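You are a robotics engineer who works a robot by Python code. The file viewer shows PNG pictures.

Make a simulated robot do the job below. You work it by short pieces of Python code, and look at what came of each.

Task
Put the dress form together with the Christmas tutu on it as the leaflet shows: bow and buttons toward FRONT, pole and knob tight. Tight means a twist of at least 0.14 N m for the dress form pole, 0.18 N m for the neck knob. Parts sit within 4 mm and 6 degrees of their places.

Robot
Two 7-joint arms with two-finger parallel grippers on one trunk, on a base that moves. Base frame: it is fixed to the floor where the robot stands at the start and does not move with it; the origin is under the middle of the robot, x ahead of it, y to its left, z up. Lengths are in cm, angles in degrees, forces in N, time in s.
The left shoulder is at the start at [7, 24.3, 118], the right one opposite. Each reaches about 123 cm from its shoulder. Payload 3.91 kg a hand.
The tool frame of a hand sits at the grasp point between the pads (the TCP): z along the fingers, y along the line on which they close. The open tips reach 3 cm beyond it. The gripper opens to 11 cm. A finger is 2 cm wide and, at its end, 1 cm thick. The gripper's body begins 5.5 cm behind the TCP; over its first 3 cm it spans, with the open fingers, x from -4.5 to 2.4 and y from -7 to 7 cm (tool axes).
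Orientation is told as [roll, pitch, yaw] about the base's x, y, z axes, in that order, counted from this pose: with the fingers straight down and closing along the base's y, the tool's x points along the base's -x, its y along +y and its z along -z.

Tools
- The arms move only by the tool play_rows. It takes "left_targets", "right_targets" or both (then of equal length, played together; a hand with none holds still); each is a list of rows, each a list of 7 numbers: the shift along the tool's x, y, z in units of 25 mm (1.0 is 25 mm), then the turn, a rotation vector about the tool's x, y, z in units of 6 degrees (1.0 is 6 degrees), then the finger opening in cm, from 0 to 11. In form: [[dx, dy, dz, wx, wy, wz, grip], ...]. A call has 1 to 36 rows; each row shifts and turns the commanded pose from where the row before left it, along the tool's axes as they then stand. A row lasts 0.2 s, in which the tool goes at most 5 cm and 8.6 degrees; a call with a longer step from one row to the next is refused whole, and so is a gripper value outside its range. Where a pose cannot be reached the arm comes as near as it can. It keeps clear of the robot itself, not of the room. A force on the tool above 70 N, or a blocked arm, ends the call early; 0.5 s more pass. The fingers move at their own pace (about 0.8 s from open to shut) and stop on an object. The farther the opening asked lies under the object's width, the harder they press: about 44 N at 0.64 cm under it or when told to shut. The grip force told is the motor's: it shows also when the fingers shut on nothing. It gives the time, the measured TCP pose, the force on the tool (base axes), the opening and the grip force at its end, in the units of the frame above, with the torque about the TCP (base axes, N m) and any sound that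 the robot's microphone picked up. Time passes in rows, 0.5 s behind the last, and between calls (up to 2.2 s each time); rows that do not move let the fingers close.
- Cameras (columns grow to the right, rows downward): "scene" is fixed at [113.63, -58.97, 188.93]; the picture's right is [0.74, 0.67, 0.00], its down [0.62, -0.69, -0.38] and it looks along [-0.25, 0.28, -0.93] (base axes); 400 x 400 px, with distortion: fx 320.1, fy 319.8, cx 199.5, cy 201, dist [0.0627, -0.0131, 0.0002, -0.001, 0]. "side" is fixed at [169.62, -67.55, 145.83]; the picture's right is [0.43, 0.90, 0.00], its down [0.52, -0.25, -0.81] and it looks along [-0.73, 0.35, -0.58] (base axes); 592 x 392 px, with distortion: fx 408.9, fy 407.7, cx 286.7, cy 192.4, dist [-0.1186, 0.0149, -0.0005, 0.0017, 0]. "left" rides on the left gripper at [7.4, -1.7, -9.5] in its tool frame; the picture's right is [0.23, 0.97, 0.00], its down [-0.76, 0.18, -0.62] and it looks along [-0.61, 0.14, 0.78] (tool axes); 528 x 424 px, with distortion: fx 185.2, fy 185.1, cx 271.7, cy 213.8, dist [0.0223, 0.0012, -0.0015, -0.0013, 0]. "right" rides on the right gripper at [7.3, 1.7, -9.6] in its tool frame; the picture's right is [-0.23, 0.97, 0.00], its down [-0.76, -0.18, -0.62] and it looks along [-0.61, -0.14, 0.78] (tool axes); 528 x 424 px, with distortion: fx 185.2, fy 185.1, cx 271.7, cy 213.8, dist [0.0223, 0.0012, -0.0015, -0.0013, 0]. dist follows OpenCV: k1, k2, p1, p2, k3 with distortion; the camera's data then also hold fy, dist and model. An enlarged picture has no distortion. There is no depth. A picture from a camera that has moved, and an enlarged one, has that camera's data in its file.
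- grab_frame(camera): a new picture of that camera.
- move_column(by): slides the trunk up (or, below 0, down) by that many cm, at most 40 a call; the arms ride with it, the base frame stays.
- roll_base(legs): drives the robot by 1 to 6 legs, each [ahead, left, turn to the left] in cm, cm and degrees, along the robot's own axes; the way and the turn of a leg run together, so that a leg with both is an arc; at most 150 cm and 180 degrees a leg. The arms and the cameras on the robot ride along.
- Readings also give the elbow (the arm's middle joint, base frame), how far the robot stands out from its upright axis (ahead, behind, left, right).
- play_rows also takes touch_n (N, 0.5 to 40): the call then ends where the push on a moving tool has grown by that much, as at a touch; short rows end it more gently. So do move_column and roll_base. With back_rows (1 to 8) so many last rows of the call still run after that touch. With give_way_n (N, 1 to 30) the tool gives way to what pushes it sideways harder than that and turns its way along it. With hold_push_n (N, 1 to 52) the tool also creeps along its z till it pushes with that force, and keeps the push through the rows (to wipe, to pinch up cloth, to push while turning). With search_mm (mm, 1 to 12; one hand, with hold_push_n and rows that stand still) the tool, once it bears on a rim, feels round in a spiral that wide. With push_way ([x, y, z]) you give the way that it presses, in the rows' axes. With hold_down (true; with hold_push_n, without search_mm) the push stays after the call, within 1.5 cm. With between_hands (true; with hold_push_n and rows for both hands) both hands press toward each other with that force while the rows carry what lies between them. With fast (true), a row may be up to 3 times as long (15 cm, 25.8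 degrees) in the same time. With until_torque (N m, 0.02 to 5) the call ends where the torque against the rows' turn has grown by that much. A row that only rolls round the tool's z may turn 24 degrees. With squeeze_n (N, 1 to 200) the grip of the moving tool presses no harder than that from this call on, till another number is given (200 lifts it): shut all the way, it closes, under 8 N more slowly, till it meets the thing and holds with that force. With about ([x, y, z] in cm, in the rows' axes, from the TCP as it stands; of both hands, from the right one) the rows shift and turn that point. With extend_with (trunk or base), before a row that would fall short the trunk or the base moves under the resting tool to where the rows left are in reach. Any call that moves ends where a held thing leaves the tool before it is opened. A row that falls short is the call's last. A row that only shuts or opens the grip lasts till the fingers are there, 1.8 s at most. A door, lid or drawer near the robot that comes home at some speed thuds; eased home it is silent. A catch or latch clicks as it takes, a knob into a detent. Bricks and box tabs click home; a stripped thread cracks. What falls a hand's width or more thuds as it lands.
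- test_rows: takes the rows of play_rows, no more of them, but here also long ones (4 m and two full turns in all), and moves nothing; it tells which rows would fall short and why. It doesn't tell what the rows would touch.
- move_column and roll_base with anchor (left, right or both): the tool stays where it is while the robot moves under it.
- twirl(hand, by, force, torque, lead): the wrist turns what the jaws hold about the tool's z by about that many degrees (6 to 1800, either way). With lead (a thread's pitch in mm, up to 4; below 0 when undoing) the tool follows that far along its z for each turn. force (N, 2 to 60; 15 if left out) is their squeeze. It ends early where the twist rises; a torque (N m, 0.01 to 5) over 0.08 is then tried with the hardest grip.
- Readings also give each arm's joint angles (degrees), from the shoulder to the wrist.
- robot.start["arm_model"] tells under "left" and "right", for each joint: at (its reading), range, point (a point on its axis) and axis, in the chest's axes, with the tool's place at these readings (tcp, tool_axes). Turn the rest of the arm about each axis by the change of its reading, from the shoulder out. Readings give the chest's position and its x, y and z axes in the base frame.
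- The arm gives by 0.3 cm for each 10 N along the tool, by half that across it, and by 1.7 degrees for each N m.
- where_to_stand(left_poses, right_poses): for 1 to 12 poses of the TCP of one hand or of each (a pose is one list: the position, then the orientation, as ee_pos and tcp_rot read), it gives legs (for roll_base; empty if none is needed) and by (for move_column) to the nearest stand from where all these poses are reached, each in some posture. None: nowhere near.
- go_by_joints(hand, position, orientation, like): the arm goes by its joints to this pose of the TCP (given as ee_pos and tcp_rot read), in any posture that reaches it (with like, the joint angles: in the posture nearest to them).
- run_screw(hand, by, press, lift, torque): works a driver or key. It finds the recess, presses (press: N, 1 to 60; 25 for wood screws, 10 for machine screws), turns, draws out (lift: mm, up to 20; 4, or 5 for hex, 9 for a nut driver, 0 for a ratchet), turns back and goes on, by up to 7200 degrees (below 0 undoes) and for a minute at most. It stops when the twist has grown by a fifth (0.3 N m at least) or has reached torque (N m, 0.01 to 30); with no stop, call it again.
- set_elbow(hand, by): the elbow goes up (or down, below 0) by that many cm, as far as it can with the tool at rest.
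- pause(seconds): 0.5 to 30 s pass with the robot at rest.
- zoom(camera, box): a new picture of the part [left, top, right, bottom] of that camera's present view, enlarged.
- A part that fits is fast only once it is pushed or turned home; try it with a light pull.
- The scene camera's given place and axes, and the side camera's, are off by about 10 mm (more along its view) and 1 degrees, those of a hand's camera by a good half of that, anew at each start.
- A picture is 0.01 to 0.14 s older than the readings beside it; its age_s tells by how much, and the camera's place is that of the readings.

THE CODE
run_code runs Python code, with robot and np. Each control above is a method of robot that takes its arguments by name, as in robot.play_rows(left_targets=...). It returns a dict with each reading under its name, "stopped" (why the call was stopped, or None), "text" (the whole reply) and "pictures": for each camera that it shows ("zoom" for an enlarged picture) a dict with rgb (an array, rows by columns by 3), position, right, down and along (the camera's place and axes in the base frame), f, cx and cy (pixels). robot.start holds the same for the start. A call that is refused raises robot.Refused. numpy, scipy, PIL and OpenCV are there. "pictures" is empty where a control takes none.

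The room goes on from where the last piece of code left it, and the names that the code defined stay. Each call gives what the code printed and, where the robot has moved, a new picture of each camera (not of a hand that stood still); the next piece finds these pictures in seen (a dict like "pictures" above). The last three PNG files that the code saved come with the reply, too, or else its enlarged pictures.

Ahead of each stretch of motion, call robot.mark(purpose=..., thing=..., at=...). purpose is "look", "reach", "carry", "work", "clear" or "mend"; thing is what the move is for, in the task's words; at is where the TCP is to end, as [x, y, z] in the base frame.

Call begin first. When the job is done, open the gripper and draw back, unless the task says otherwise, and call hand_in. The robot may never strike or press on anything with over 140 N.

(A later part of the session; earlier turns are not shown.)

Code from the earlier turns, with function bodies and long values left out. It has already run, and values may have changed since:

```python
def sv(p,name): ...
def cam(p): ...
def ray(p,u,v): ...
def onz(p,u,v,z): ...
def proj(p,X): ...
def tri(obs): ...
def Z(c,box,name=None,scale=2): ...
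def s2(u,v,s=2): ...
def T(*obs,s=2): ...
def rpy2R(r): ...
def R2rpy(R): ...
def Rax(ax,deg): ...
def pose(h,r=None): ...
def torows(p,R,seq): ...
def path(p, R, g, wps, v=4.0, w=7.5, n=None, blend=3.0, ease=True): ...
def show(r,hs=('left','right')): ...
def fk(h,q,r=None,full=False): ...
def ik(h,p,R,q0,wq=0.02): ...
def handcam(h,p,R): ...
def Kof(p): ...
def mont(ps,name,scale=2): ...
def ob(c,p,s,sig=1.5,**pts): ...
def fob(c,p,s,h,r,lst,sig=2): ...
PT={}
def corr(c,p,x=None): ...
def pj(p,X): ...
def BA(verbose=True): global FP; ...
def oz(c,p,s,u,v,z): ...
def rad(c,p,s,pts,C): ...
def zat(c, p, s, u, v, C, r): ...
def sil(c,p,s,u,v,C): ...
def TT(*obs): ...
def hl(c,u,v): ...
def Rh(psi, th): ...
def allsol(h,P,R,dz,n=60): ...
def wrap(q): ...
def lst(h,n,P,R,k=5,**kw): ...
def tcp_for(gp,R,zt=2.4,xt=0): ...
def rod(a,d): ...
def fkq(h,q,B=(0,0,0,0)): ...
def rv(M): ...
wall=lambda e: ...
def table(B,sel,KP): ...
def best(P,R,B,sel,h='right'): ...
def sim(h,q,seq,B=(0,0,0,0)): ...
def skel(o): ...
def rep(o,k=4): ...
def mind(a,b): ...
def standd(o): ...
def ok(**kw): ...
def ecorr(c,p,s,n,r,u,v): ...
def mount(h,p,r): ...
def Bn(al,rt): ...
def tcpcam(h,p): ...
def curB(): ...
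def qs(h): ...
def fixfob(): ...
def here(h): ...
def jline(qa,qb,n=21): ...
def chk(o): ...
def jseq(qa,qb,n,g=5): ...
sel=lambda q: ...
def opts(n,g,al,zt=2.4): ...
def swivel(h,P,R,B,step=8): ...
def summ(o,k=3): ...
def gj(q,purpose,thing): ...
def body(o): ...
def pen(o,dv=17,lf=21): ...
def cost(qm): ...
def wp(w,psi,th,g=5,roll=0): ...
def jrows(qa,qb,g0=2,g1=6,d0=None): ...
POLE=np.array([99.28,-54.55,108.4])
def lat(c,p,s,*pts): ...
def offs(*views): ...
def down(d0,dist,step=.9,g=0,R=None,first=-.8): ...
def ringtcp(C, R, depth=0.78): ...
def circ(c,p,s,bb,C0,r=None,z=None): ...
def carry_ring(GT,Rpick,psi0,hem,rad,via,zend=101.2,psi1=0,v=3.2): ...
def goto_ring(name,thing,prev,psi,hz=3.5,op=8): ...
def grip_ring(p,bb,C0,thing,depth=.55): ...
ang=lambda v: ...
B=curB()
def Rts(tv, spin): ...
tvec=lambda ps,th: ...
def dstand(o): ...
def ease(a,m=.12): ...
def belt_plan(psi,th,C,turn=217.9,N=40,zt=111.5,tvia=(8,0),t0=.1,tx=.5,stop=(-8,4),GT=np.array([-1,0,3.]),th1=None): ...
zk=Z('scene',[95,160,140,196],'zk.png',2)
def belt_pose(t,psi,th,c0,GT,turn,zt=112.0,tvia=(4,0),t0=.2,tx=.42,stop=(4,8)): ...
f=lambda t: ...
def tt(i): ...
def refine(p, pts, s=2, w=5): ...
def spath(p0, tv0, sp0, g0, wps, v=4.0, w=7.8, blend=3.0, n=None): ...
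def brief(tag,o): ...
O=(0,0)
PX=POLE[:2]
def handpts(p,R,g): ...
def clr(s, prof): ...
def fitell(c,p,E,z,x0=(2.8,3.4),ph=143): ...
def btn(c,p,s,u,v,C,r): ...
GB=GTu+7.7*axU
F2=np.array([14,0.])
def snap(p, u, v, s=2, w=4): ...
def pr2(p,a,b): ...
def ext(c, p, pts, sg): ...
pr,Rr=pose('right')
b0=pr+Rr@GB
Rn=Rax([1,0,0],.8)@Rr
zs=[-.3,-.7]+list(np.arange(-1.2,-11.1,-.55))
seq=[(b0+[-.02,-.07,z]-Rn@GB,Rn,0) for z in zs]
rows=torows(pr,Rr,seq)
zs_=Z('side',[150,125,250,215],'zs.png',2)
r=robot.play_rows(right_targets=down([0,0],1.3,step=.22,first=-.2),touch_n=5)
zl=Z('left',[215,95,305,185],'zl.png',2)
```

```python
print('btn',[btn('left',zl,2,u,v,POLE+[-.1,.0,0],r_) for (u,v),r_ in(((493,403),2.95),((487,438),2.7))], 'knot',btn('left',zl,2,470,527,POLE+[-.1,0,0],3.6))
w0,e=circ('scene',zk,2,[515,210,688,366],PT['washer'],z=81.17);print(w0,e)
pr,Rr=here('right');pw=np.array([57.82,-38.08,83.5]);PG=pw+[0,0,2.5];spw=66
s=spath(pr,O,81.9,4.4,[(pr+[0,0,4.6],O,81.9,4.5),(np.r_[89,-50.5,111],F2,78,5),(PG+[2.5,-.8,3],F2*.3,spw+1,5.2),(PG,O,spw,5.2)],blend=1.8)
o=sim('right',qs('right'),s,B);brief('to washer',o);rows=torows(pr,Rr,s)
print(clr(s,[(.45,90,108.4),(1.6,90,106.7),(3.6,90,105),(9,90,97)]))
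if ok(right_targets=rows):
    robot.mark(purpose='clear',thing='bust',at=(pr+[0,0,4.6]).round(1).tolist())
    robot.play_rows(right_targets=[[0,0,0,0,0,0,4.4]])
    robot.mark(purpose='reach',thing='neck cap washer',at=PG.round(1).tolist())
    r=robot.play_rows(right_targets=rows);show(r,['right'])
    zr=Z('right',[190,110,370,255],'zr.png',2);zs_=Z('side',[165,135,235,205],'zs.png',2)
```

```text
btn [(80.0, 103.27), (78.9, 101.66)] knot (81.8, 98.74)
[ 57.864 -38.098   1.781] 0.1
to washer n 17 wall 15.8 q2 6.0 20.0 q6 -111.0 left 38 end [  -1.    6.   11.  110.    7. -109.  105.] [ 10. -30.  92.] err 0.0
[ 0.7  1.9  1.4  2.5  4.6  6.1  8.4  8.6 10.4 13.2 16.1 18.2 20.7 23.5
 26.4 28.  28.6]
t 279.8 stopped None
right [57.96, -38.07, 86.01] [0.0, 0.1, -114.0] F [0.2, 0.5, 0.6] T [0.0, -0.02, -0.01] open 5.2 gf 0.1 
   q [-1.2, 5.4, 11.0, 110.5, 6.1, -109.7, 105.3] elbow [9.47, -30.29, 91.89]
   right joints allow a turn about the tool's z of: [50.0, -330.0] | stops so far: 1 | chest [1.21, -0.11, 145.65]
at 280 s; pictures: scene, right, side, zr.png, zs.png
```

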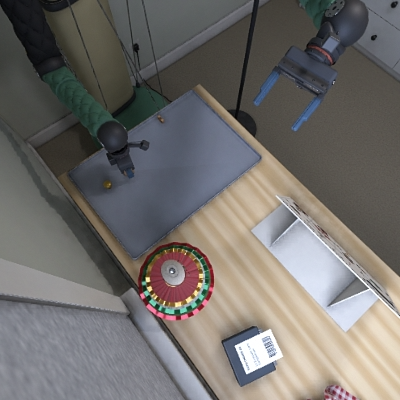

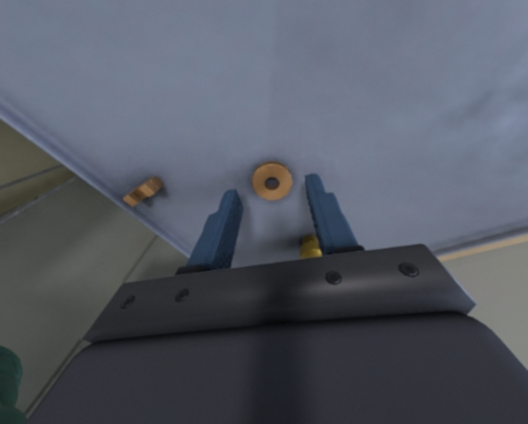

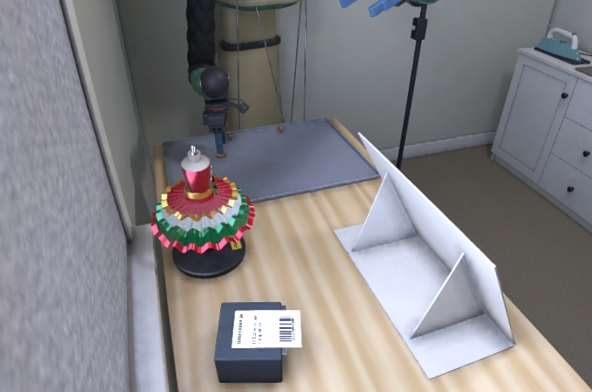

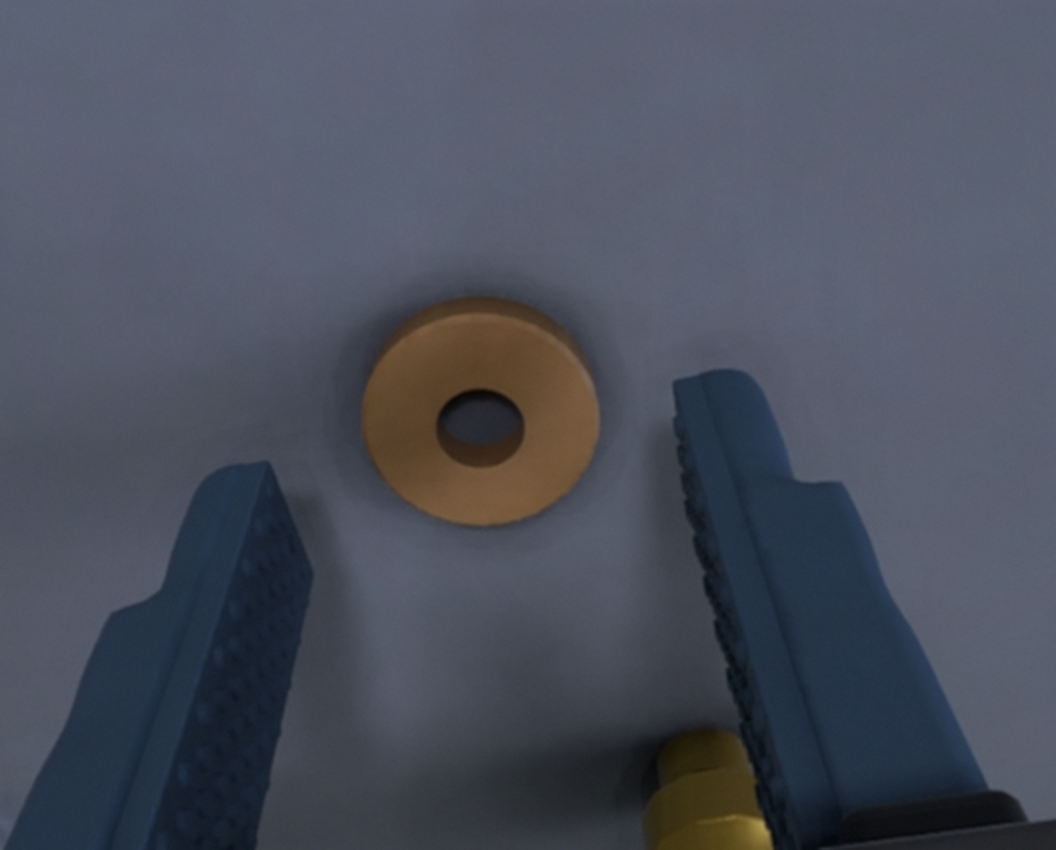

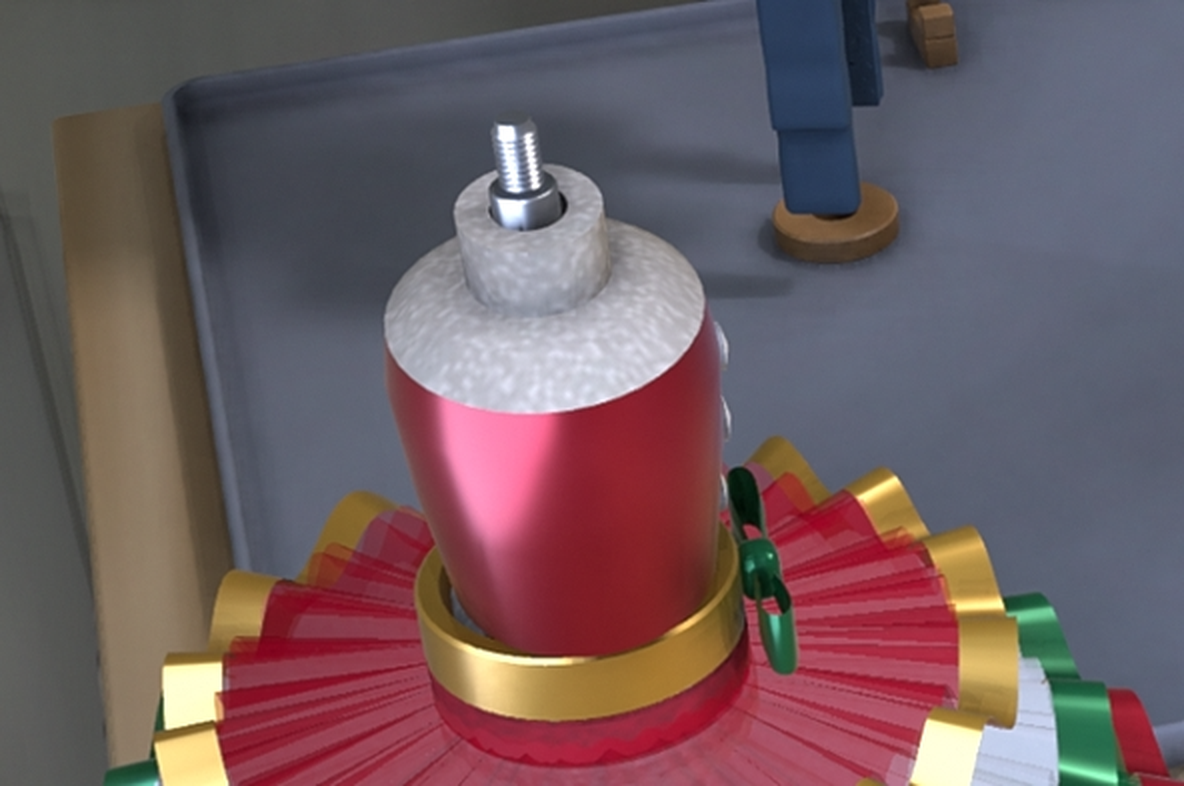

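```python
pc,Rc=tcpcam('right',zr)
c1,e1=circ('right',zr,2,[362,None,600,526],PT['washer'],r=1.78);c2,e2=circ('right',zr,2,[436,389,524,466],PT['washer'],z=81.15);c3,e3=circ('right',zr,2,[362,None,600,526],PT['washer'],z=81.15)
print(pc,c1,e1,c2,e2,c3,e3)
d=np.r_[c2[:2]-pc[:2],83.5-(pc[2]+pose('right')[0][2])/2];print(d)
if np.linalg.norm(d[:2])<.6:
    zs=[.28,.6,.82,.94,1];seq=[(pc+[d[0]*min(1,2*z),d[1]*min(1,2*z),d[2]*z],Rc,5.2-.7*min(1,1.5*z)) for z in zs]
    robot.mark(purpose='reach',thing='neck cap washer',at=(pc+d).round(1).tolist())
    r=robot.play_rows(right_targets=torows(pc,Rc,seq),touch_n=3);show(r,['right'])
    r=robot.play_rows(right_targets=[[0]*7],squeeze_n=18);show(r,['right'])
    zr=Z('right',[190,110,370,255],'zr.png',2);zs_=Z('side',[203,135,241,165],'zs.png',2)
```

```text
[ 58.03678794 -37.78615424  86.23232132] [ 57.903 -37.899  81.397] 0.0 [ 57.795 -38.016   0.667] 0.3 [ 57.82  -38.006   1.81 ] 0.0
[-0.24178794 -0.22984576 -2.62116066]
t 281.4 stopped None
right [57.7, -38.04, 83.43] [-0.1, 0.2, -114.0] F [-0.7, 0.7, 0.5] T [-0.04, 0.03, 0.01] open 4.53 gf 0.1 
   q [-2.1, 5.1, 11.2, 108.3, 5.9, -106.7, 104.8] elbow [8.66, -29.97, 91.77]
   right joints allow a turn about the tool's z of: [50.0, -330.0] | stops so far: 1 | chest [1.18, -0.1, 145.66]
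t 282.4 stopped None
right [57.74, -38.05, 83.43] [-0.1, 0.1, -114.0] F [1.4, -0.8, 2.0] T [-0.09, -0.06, -0.04] open 3.47 gf 16.6 
   q [-2.2, 5.6, 10.8, 108.2, 6.3, -106.6, 105.3] elbow [8.28, -29.94, 91.83]
   right joints allow a turn about the tool's z of: [50.0, -330.0] | stops so far: 1 | chest [1.19, -0.11, 145.7]
at 282 s; pictures: scene, right, side, zr.png, zs.png
```

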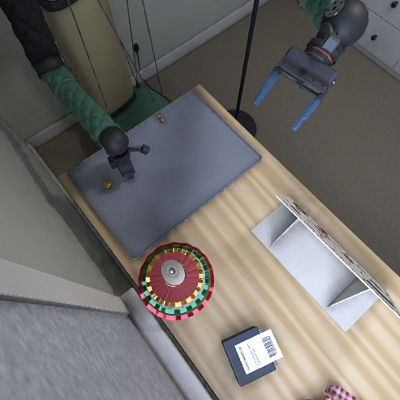

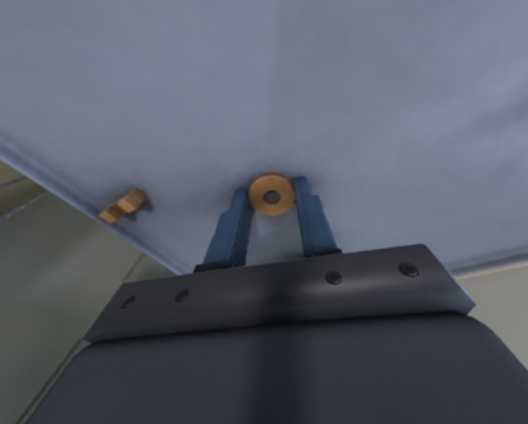

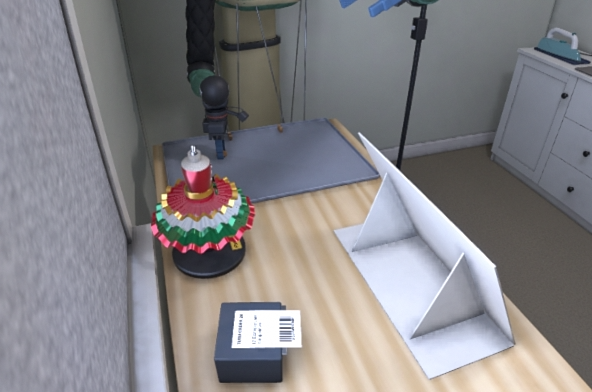

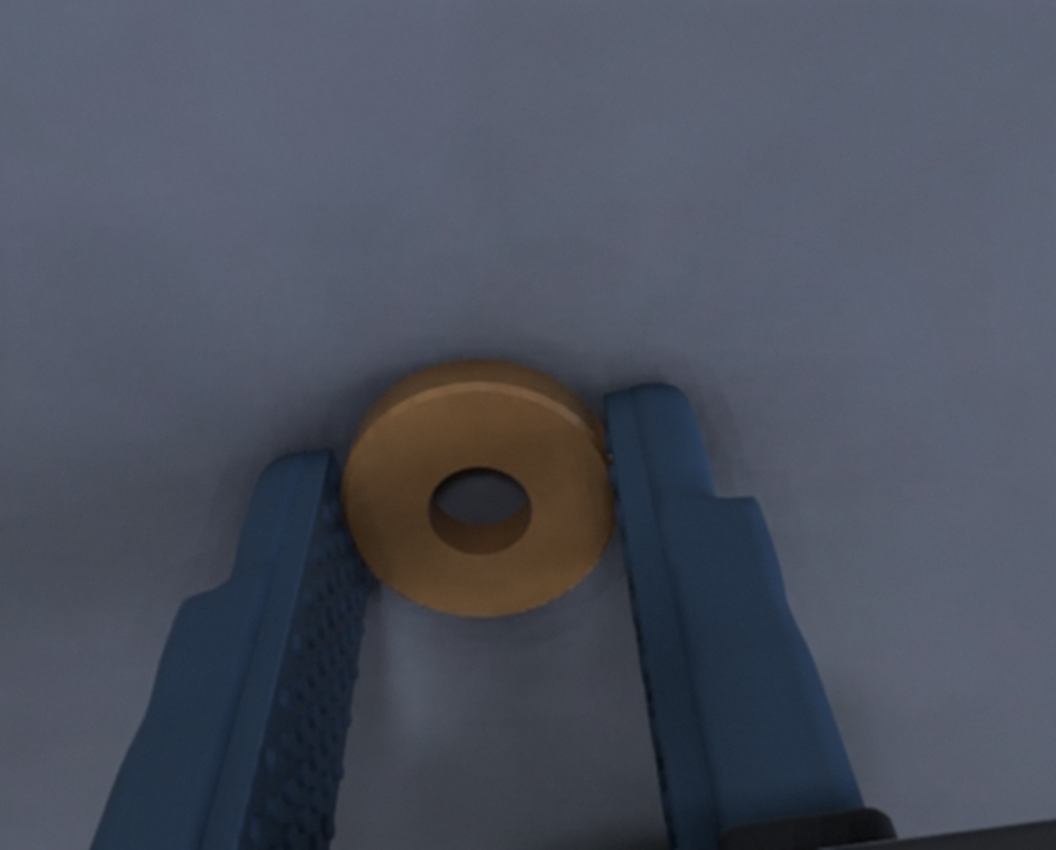

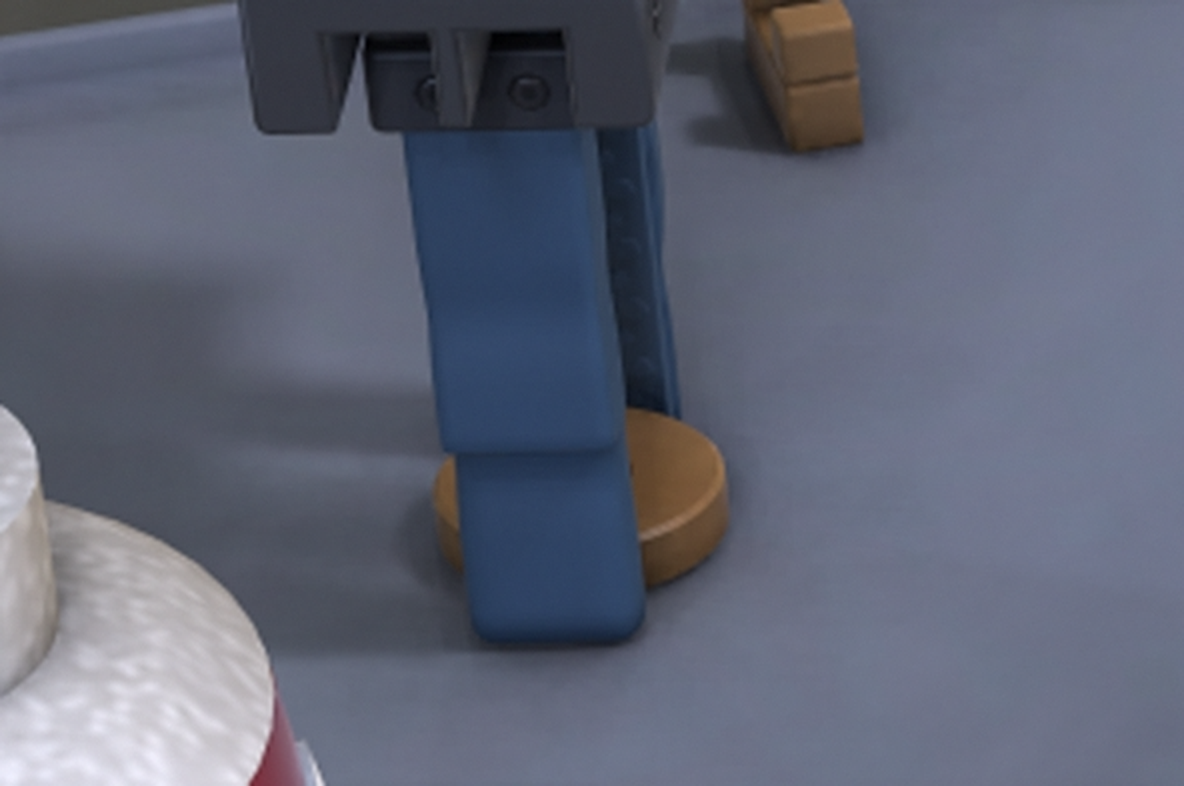

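```python
pc,Rc=tcpcam('right',zr);c2,e2=circ('right',zr,2,[429,467,532,555],PT['washer'],z=81.2);c1,e1=circ('right',zr,2,[343,None,615,617],PT['washer'],r=1.78);GTw=Rc.T@(np.r_[c2[:2],81.2]-pc);print(pc,c2,c1,GTw)
pr,Rr=here('right');PXN=np.array([99.22,-54.6]);Rend=Rax([0,0,1],8)@Rr;Pend=np.r_[PXN,0]-(Rend@GTw)*[1,1,0]+[0,0,112.2]
s=spath(pr,O,66,0,[(pr+[.3,0,3],F2*.2,66,0),(np.r_[82,-47,106],F2,71,0),(np.r_[93,-52,113],F2*.5,73,0),(Pend+[-.8,.3,.5],O,74,0),(Pend,O,74,0)],blend=2.5);s=s[:-1]+[(Pend,Rend,0)]
o=sim('right',qs('right'),s,B);brief('washer',o);rows=torows(pr,Rr,s)
print([(round(float(np.linalg.norm((p+R@[0,0,3.15])[:2]-PX)),1),round(float((p+R@[0,0,3.15])[2]),1)) for p,R,g in s])
if ok(right_targets=rows):
    robot.mark(purpose='carry',thing='neck cap washer',at=(Pend-[0,0,2.4]).round(1).tolist())
    r=robot.play_rows(right_targets=rows);show(r,['right'])
    zs_=Z('side',[172,128,214,166],'zs.png',2);zl=Z('left',[250,96,286,128],'zl.png',2);zr=Z('right',[220,140,330,228],'zr.png',2)
```

```text
[ 57.73395308 -38.12144913  83.47546674] [ 57.707 -38.125   0.677] [ 57.672 -38.132  81.131] [-0.02020917 -0.01719362  2.27547444]
washer n 17 wall 16.0 q2 6.0 19.0 q6 -112.0 left 37 end [  56.   19.    3.   51.    9. -108.   92.] [ 52. -42. 120.] err 0.0
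[(44.6, 81.2), (43.4, 83.6), (40.6, 86.0), (37.6, 88.3), (34.6, 90.6), (31.5, 92.9), (28.5, 95.1), (25.5, 97.4), (22.5, 99.7), (19.4, 102.0), (16.3, 104.0), (13.2, 105.9), (10.0, 107.7), (6.9, 109.3), (3.5, 109.7), (0.8, 109.4), (0.1, 109.1)]
t 286.3 stopped None
right [99.1, -54.85, 112.27] [0.1, -0.4, -106.2] F [-0.7, 0.9, -1.1] T [0.02, 0.04, -0.01] open 3.47 gf 15.8 
   q [54.6, 18.7, 3.5, 53.7, 8.1, -109.0, 91.6] elbow [50.85, -41.83, 119.23]
   right joints allow a turn about the tool's z of: [90.0, -280.0] | stops so far: 1 | chest [1.68, -0.36, 145.76]
at 286 s; pictures: scene, right, side, zs.png, zl.png, zr.png
```

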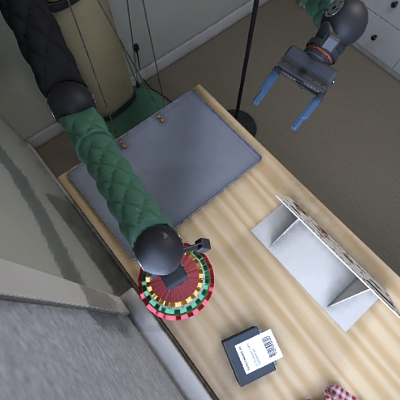

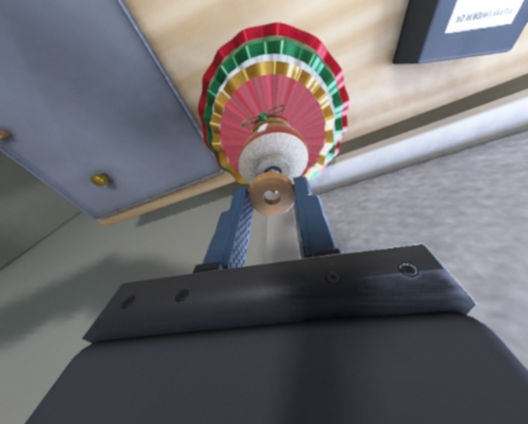

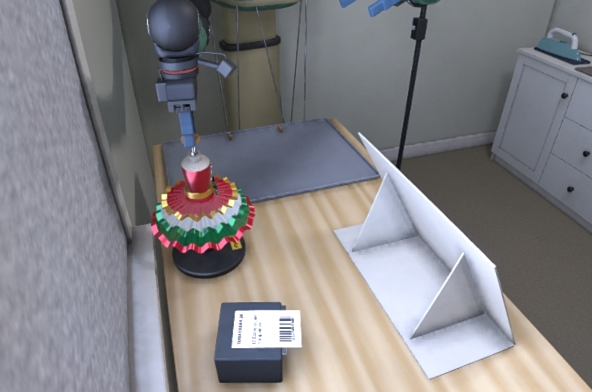

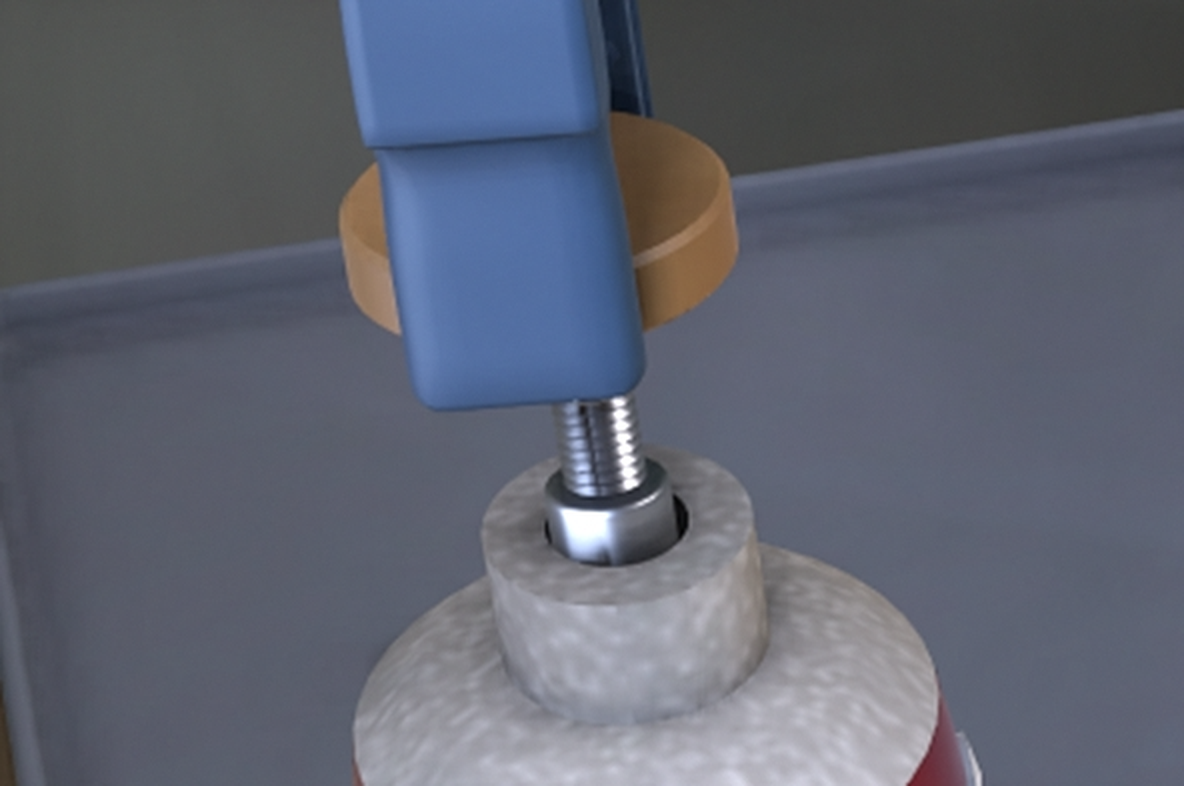

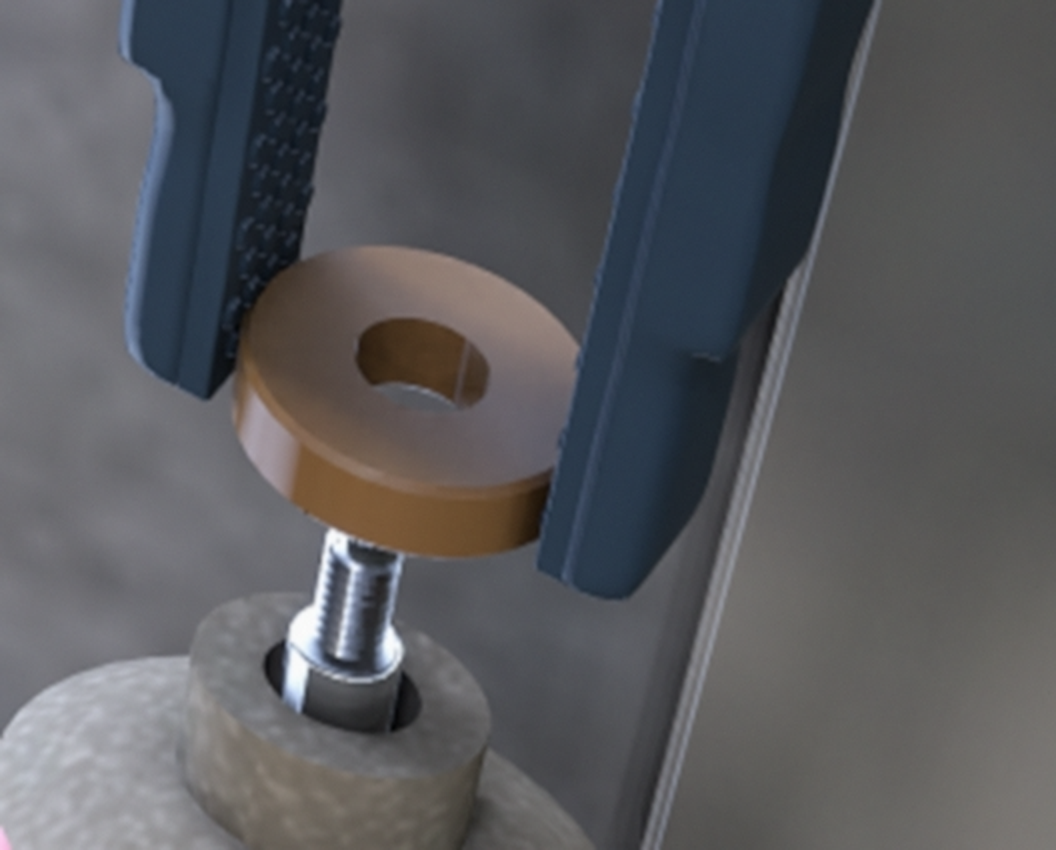

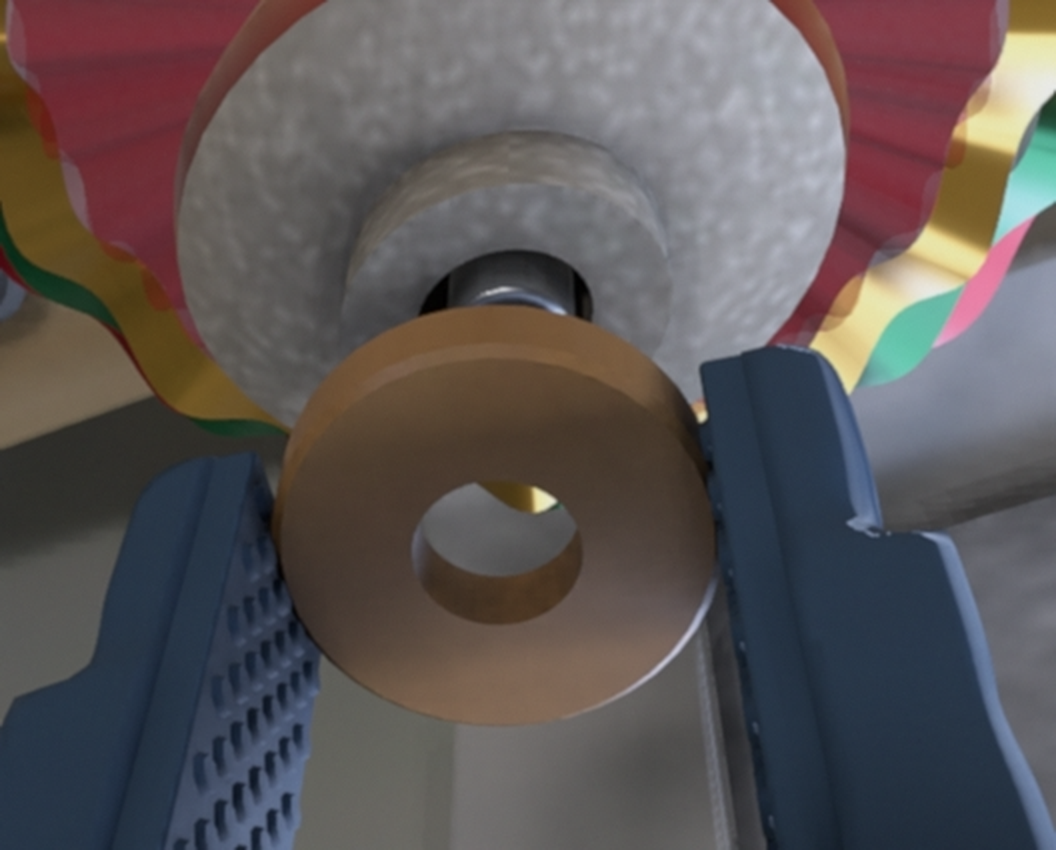

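```python
a=ext('side',zs_,[(343,245),(736,215)],1);b=ext('side',zs_,[(550,515),(676,505)],1);b2=ext('side',zs_,[(559,440),(641,435)],1);print(a,b,b2)
a3=ext('left',zl,[(357,356),(488,377)],1);b3=ext('left',zl,[(286,670),(401,680)],1);b4=ext('left',zl,[(319,585),(398,595)],1);print(a3,b3,b4)
print('right',lat('right',zr,2,(412,552),(582,552)),lat('right',zr,2,(448,290),(575,290)))
n1=lat('side',zs_,2,(500,400))[1];n2=lat('left',zl,2,(500,400))[1]
dW=np.linalg.solve(np.array([n1,n2]),[np.mean(a)-np.mean(b+b2),np.mean(a3)-np.mean(b3+b4)]);print(dW)
```

```text
[1.98, -1.61] [0.46, -0.64] [0.26, -0.38]
[0.32, -0.98] [0.45, -0.73] [0.29, -0.5]
right (np.float64(-0.09736784765902373), array([ 0.87322902, -0.48731004])) (np.float64(-6.004026009492902e-05), array([ 0.87322902, -0.48731004]))
[-0.19826607 -0.22780192]
at 286 s; pictures: none, as the robot has not moved
```

```python
pr,Rr=pose('right');seq=[(pr+[.21,.21,z],Rr,0) for z in (-.15,-.35,-.7,-1.1,-1.5,-1.85,-2.15,-2.4,-2.65,-2.9)]
r=robot.play_rows(right_targets=torows(pr,Rr,seq),touch_n=4);show(r,['right'])
zs_=Z('side',[172,134,214,172],'zs.png',2);zl=Z('left',[248,100,284,132],'zl.png',2);zr=Z('right',[220,140,330,228],'zr.png',2)
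```

```text
t 288.7 stopped stopped in row 10 (right hand): the force on the tool changed by as much as was asked; the commanded pose now lies on the row's line, as far along as the tool got
right [99.24, -54.58, 109.84] [0.1, -0.4, -106.2] F [0.3, 0.7, -0.4] T [-0.01, 0.0, -0.02] open 3.47 gf 15.9 
   q [54.0, 18.3, 3.6, 52.2, 7.8, -106.9, 91.6] elbow [50.74, -41.66, 118.6]
   right joints allow a turn about the tool's z of: [90.0, -280.0] | stops so far: 1 | stopped in row 10 (right hand): the force on the tool changed by as much as was asked; the commanded pose now lies on the row's line, as far along as the tool got | chest [1.86, -0.34, 145.77]
at 289 s; pictures: scene, right, side, zs.png, zl.png, zr.png
```

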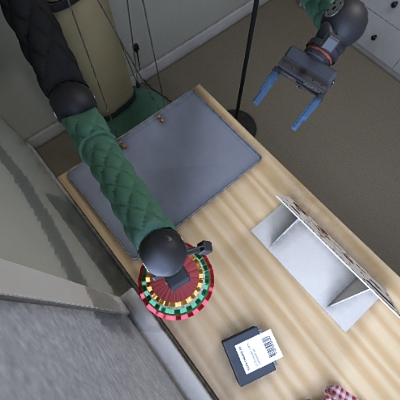

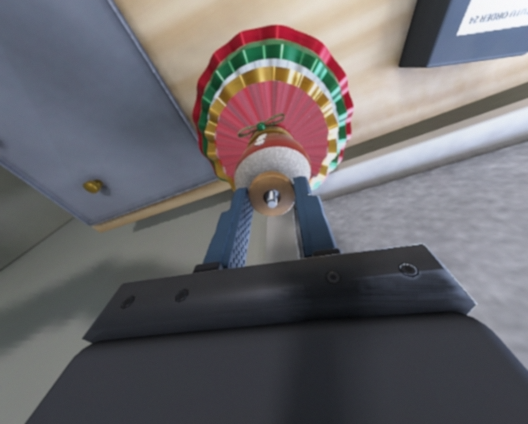

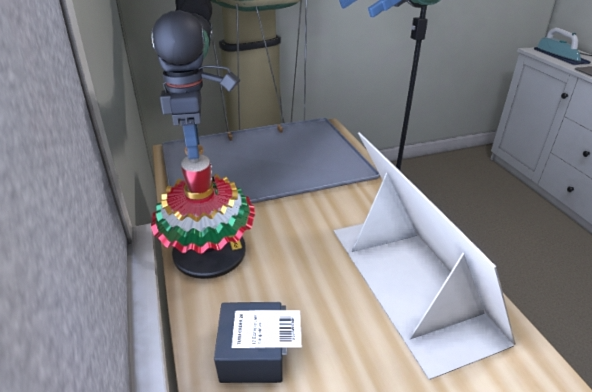

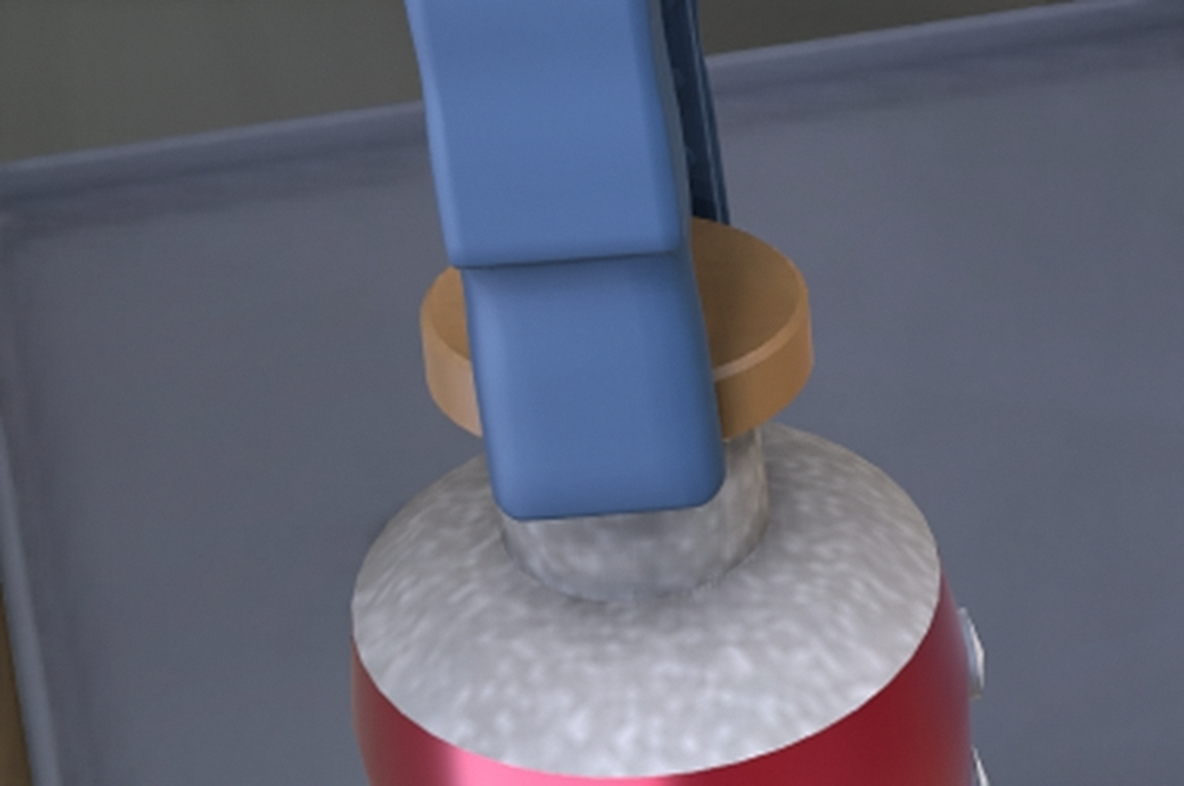

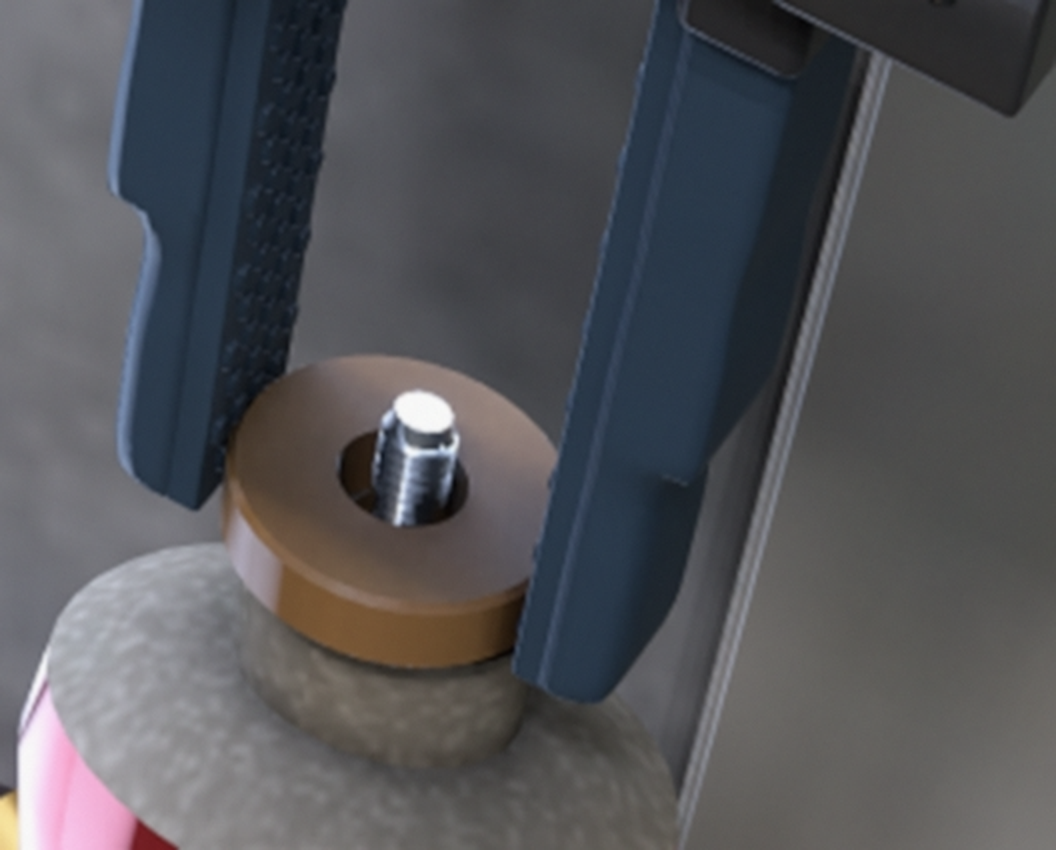

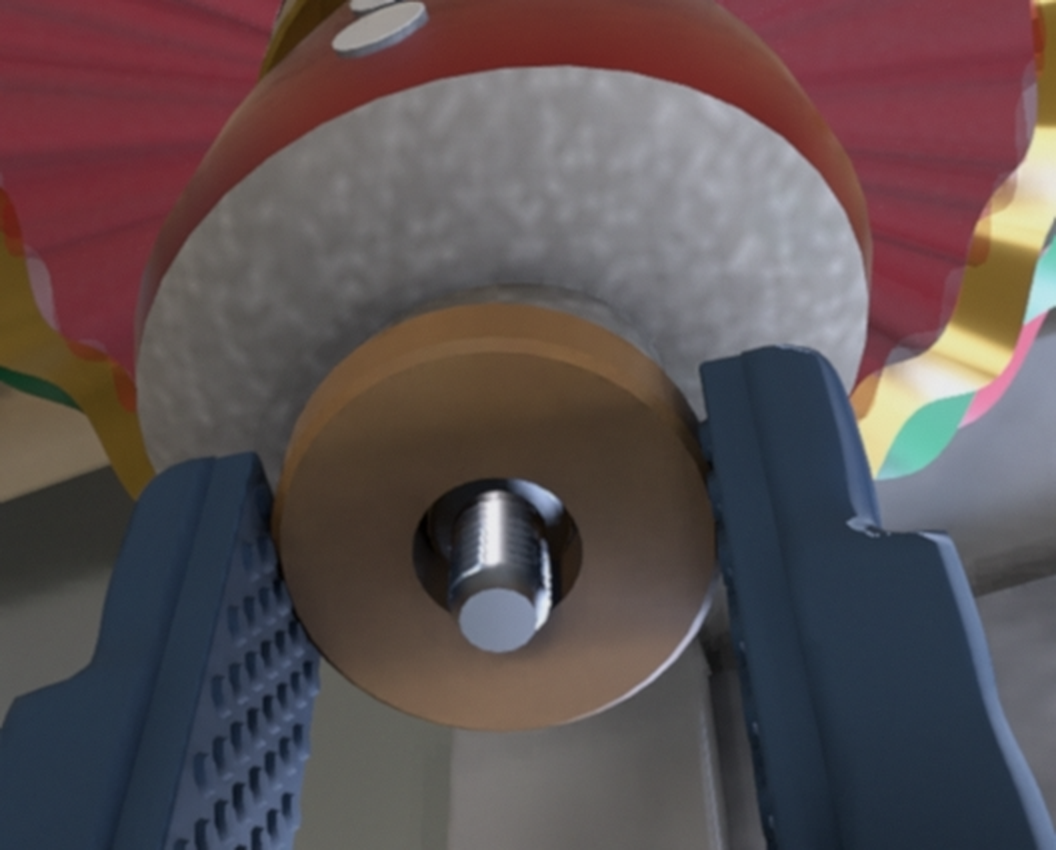

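```python
V=np.array([oz('scene',zk,2,u,v,82.9) for u,v in((213,443),(247,447),(272,466),(280,497),(274,528),(252,553),(220,568),(184,566),(157,548),(143,518),(148,485),(176,456))])
ck=V.mean(0);print(ck,np.linalg.norm(V-ck,axis=1).round(2),np.array([ang(v-ck)%30 for v in V]).round())
pr,Rr=here('right');pk=np.r_[ck[:2],84.5];PG=pk+[0,0,3]
for spk,spe in((80,170),(95,190)):
    s=spath(pr,O,73.8,4.5,[(pr+[0,0,3.4],O,73.8,4.5),(np.r_[89,-53,111],F2,76,4.5),(PG+[2.5,-.5,3],F2*.3,spk-1,4.5),(PG,O,spk,4.5),(pk,O,spk,4.5)],blend=1.8)
    o=sim('right',qs('right'),s,B);brief('to knob',o)
    Pe=np.r_[PXN,113.2]
    s=spath(pk,O,spk,0,[(pk+[.3,0,3],F2*.2,spk,0),(np.r_[82,-50,106],F2*.9,spk+20,0),(np.r_[94,-53,114],F2*.4,spe-35,0),(Pe+[-.5,.2,.6],O,spe-5,0),(Pe,O,spe,0)],blend=2.5)
    o=sim('right',o[-1][0],s,B);brief('knob in',o)
    o=sim('right',o[-1][0],[(Pe-[0,0,1.2],Rh(spe-k,0),0) for k in range(0,201,10)],B);brief('turn',o)
```

```text
[ 56.60007925 -46.9722494   82.9       ] [1.39 1.4  1.39 1.32 1.34 1.34 1.37 1.38 1.38 1.41 1.45 1.4 ] [19. 20. 22. 21. 22. 23. 24. 23. 24. 23. 24. 21.]
to knob n 17 wall 15.6 q2 13.0 19.0 q6 -111.0 left 38 end [  -3.   13.   15.  107.   14. -106.   89.] [  9. -37.  93.] err 0.0
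knob in n 20 wall 14.1 q2 13.0 29.0 q6 -109.0 left 38 end [  58.   29.  -19.   52.   33. -105.    6.] [ 50. -49. 122.] err 0.0
turn n 21 wall 15.0 q2 -2.0 28.0 q6 -108.0 left 31 end [ 67.  -2.  57.  51. -52. -98. 171.] [ 59. -25. 126.] err 0.0
to knob n 17 wall 15.6 q2 17.0 19.0 q6 -111.0 left 38 end [  -4.   17.   12.  107.   18. -105.   79.] [  8. -40.  94.] err 0.0
knob in n 21 wall 12.0 q2 17.0 31.0 q6 -108.0 left 38 end [  58.   30.  -23.   52.   37. -104.  -13.] [ 50. -50. 123.] err 0.0
turn n 21 wall 13.8 q2 15.0 30.0 q6 -108.0 left 37 end [  56.   15.   12.   51.   -1. -108.  171.] [ 53. -39. 119.] err 0.0
at 289 s; pictures: none, as the robot has not moved
```

```python
spk=97;pk=np.array([56.66,-46.95,84.5]);PG=pk+[0,0,3]
s=spath(pr,O,73.8,4.5,[(pr+[0,0,3.6],O,73.8,4.5),(np.r_[89,-53,111],F2,79,4.5),(PG+[2.5,-.5,3],F2*.3,spk-1,4.5),(PG,O,spk,4.5)],blend=1.6)
o=sim('right',qs('right'),s,B);brief('to knob',o);rows=torows(pr,Rr,s)
print(clr(s,[(.45,90,108.4),(1.8,90,107.5),(3.6,90,105),(9,90,97)]),[(p[2]-3).round(1) for p,_,_ in s[:5]])
if ok(right_targets=rows):
    robot.mark(purpose='clear',thing='neck cap washer',at=(pr+[0,0,3.6]).round(1).tolist())
    robot.play_rows(right_targets=[[0,0,0,0,0,0,4.5]])
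    robot.mark(purpose='reach',thing='neck knob',at=PG.round(1).tolist())
    r=robot.play_rows(right_targets=rows);show(r,['right'])
    zr=Z('right',[220,140,330,228],'zr.png',2);zs_=Z('side',[172,134,214,172],'zs.png',2);zl=Z('left',[248,100,284,132],'zl.png',2)
```

```text
to knob n 16 wall 15.6 q2 17.0 19.0 q6 -111.0 left 38 end [  -3.   17.   12.  109.   19. -108.   78.] [  8. -41.  94.] err 0.0
[ 0.7  2.2  1.5  2.9  5.   7.3  8.3  9.3 11.7 14.8 16.6 18.7 21.4 24.2
 25.8 26.3] [np.float64(107.9), np.float64(110.1), np.float64(109.5), np.float64(108.6), np.float64(107.2)]
t 292.9 stopped None
right [56.59, -46.88, 87.79] [0.2, 0.6, -82.9] F [-0.1, 0.2, 0.0] T [0.03, 0.02, 0.0] open 4.45 gf 0.1 
   q [-3.3, 17.0, 12.5, 109.8, 18.9, -108.8, 77.3] elbow [7.73, -40.9, 94.07]
   right joints allow a turn about the tool's z of: [100.0, -290.0] | stops so far: 1 | chest [1.36, -0.3, 145.73]
at 293 s; pictures: scene, right, side, zr.png, zs.png, zl.png
```

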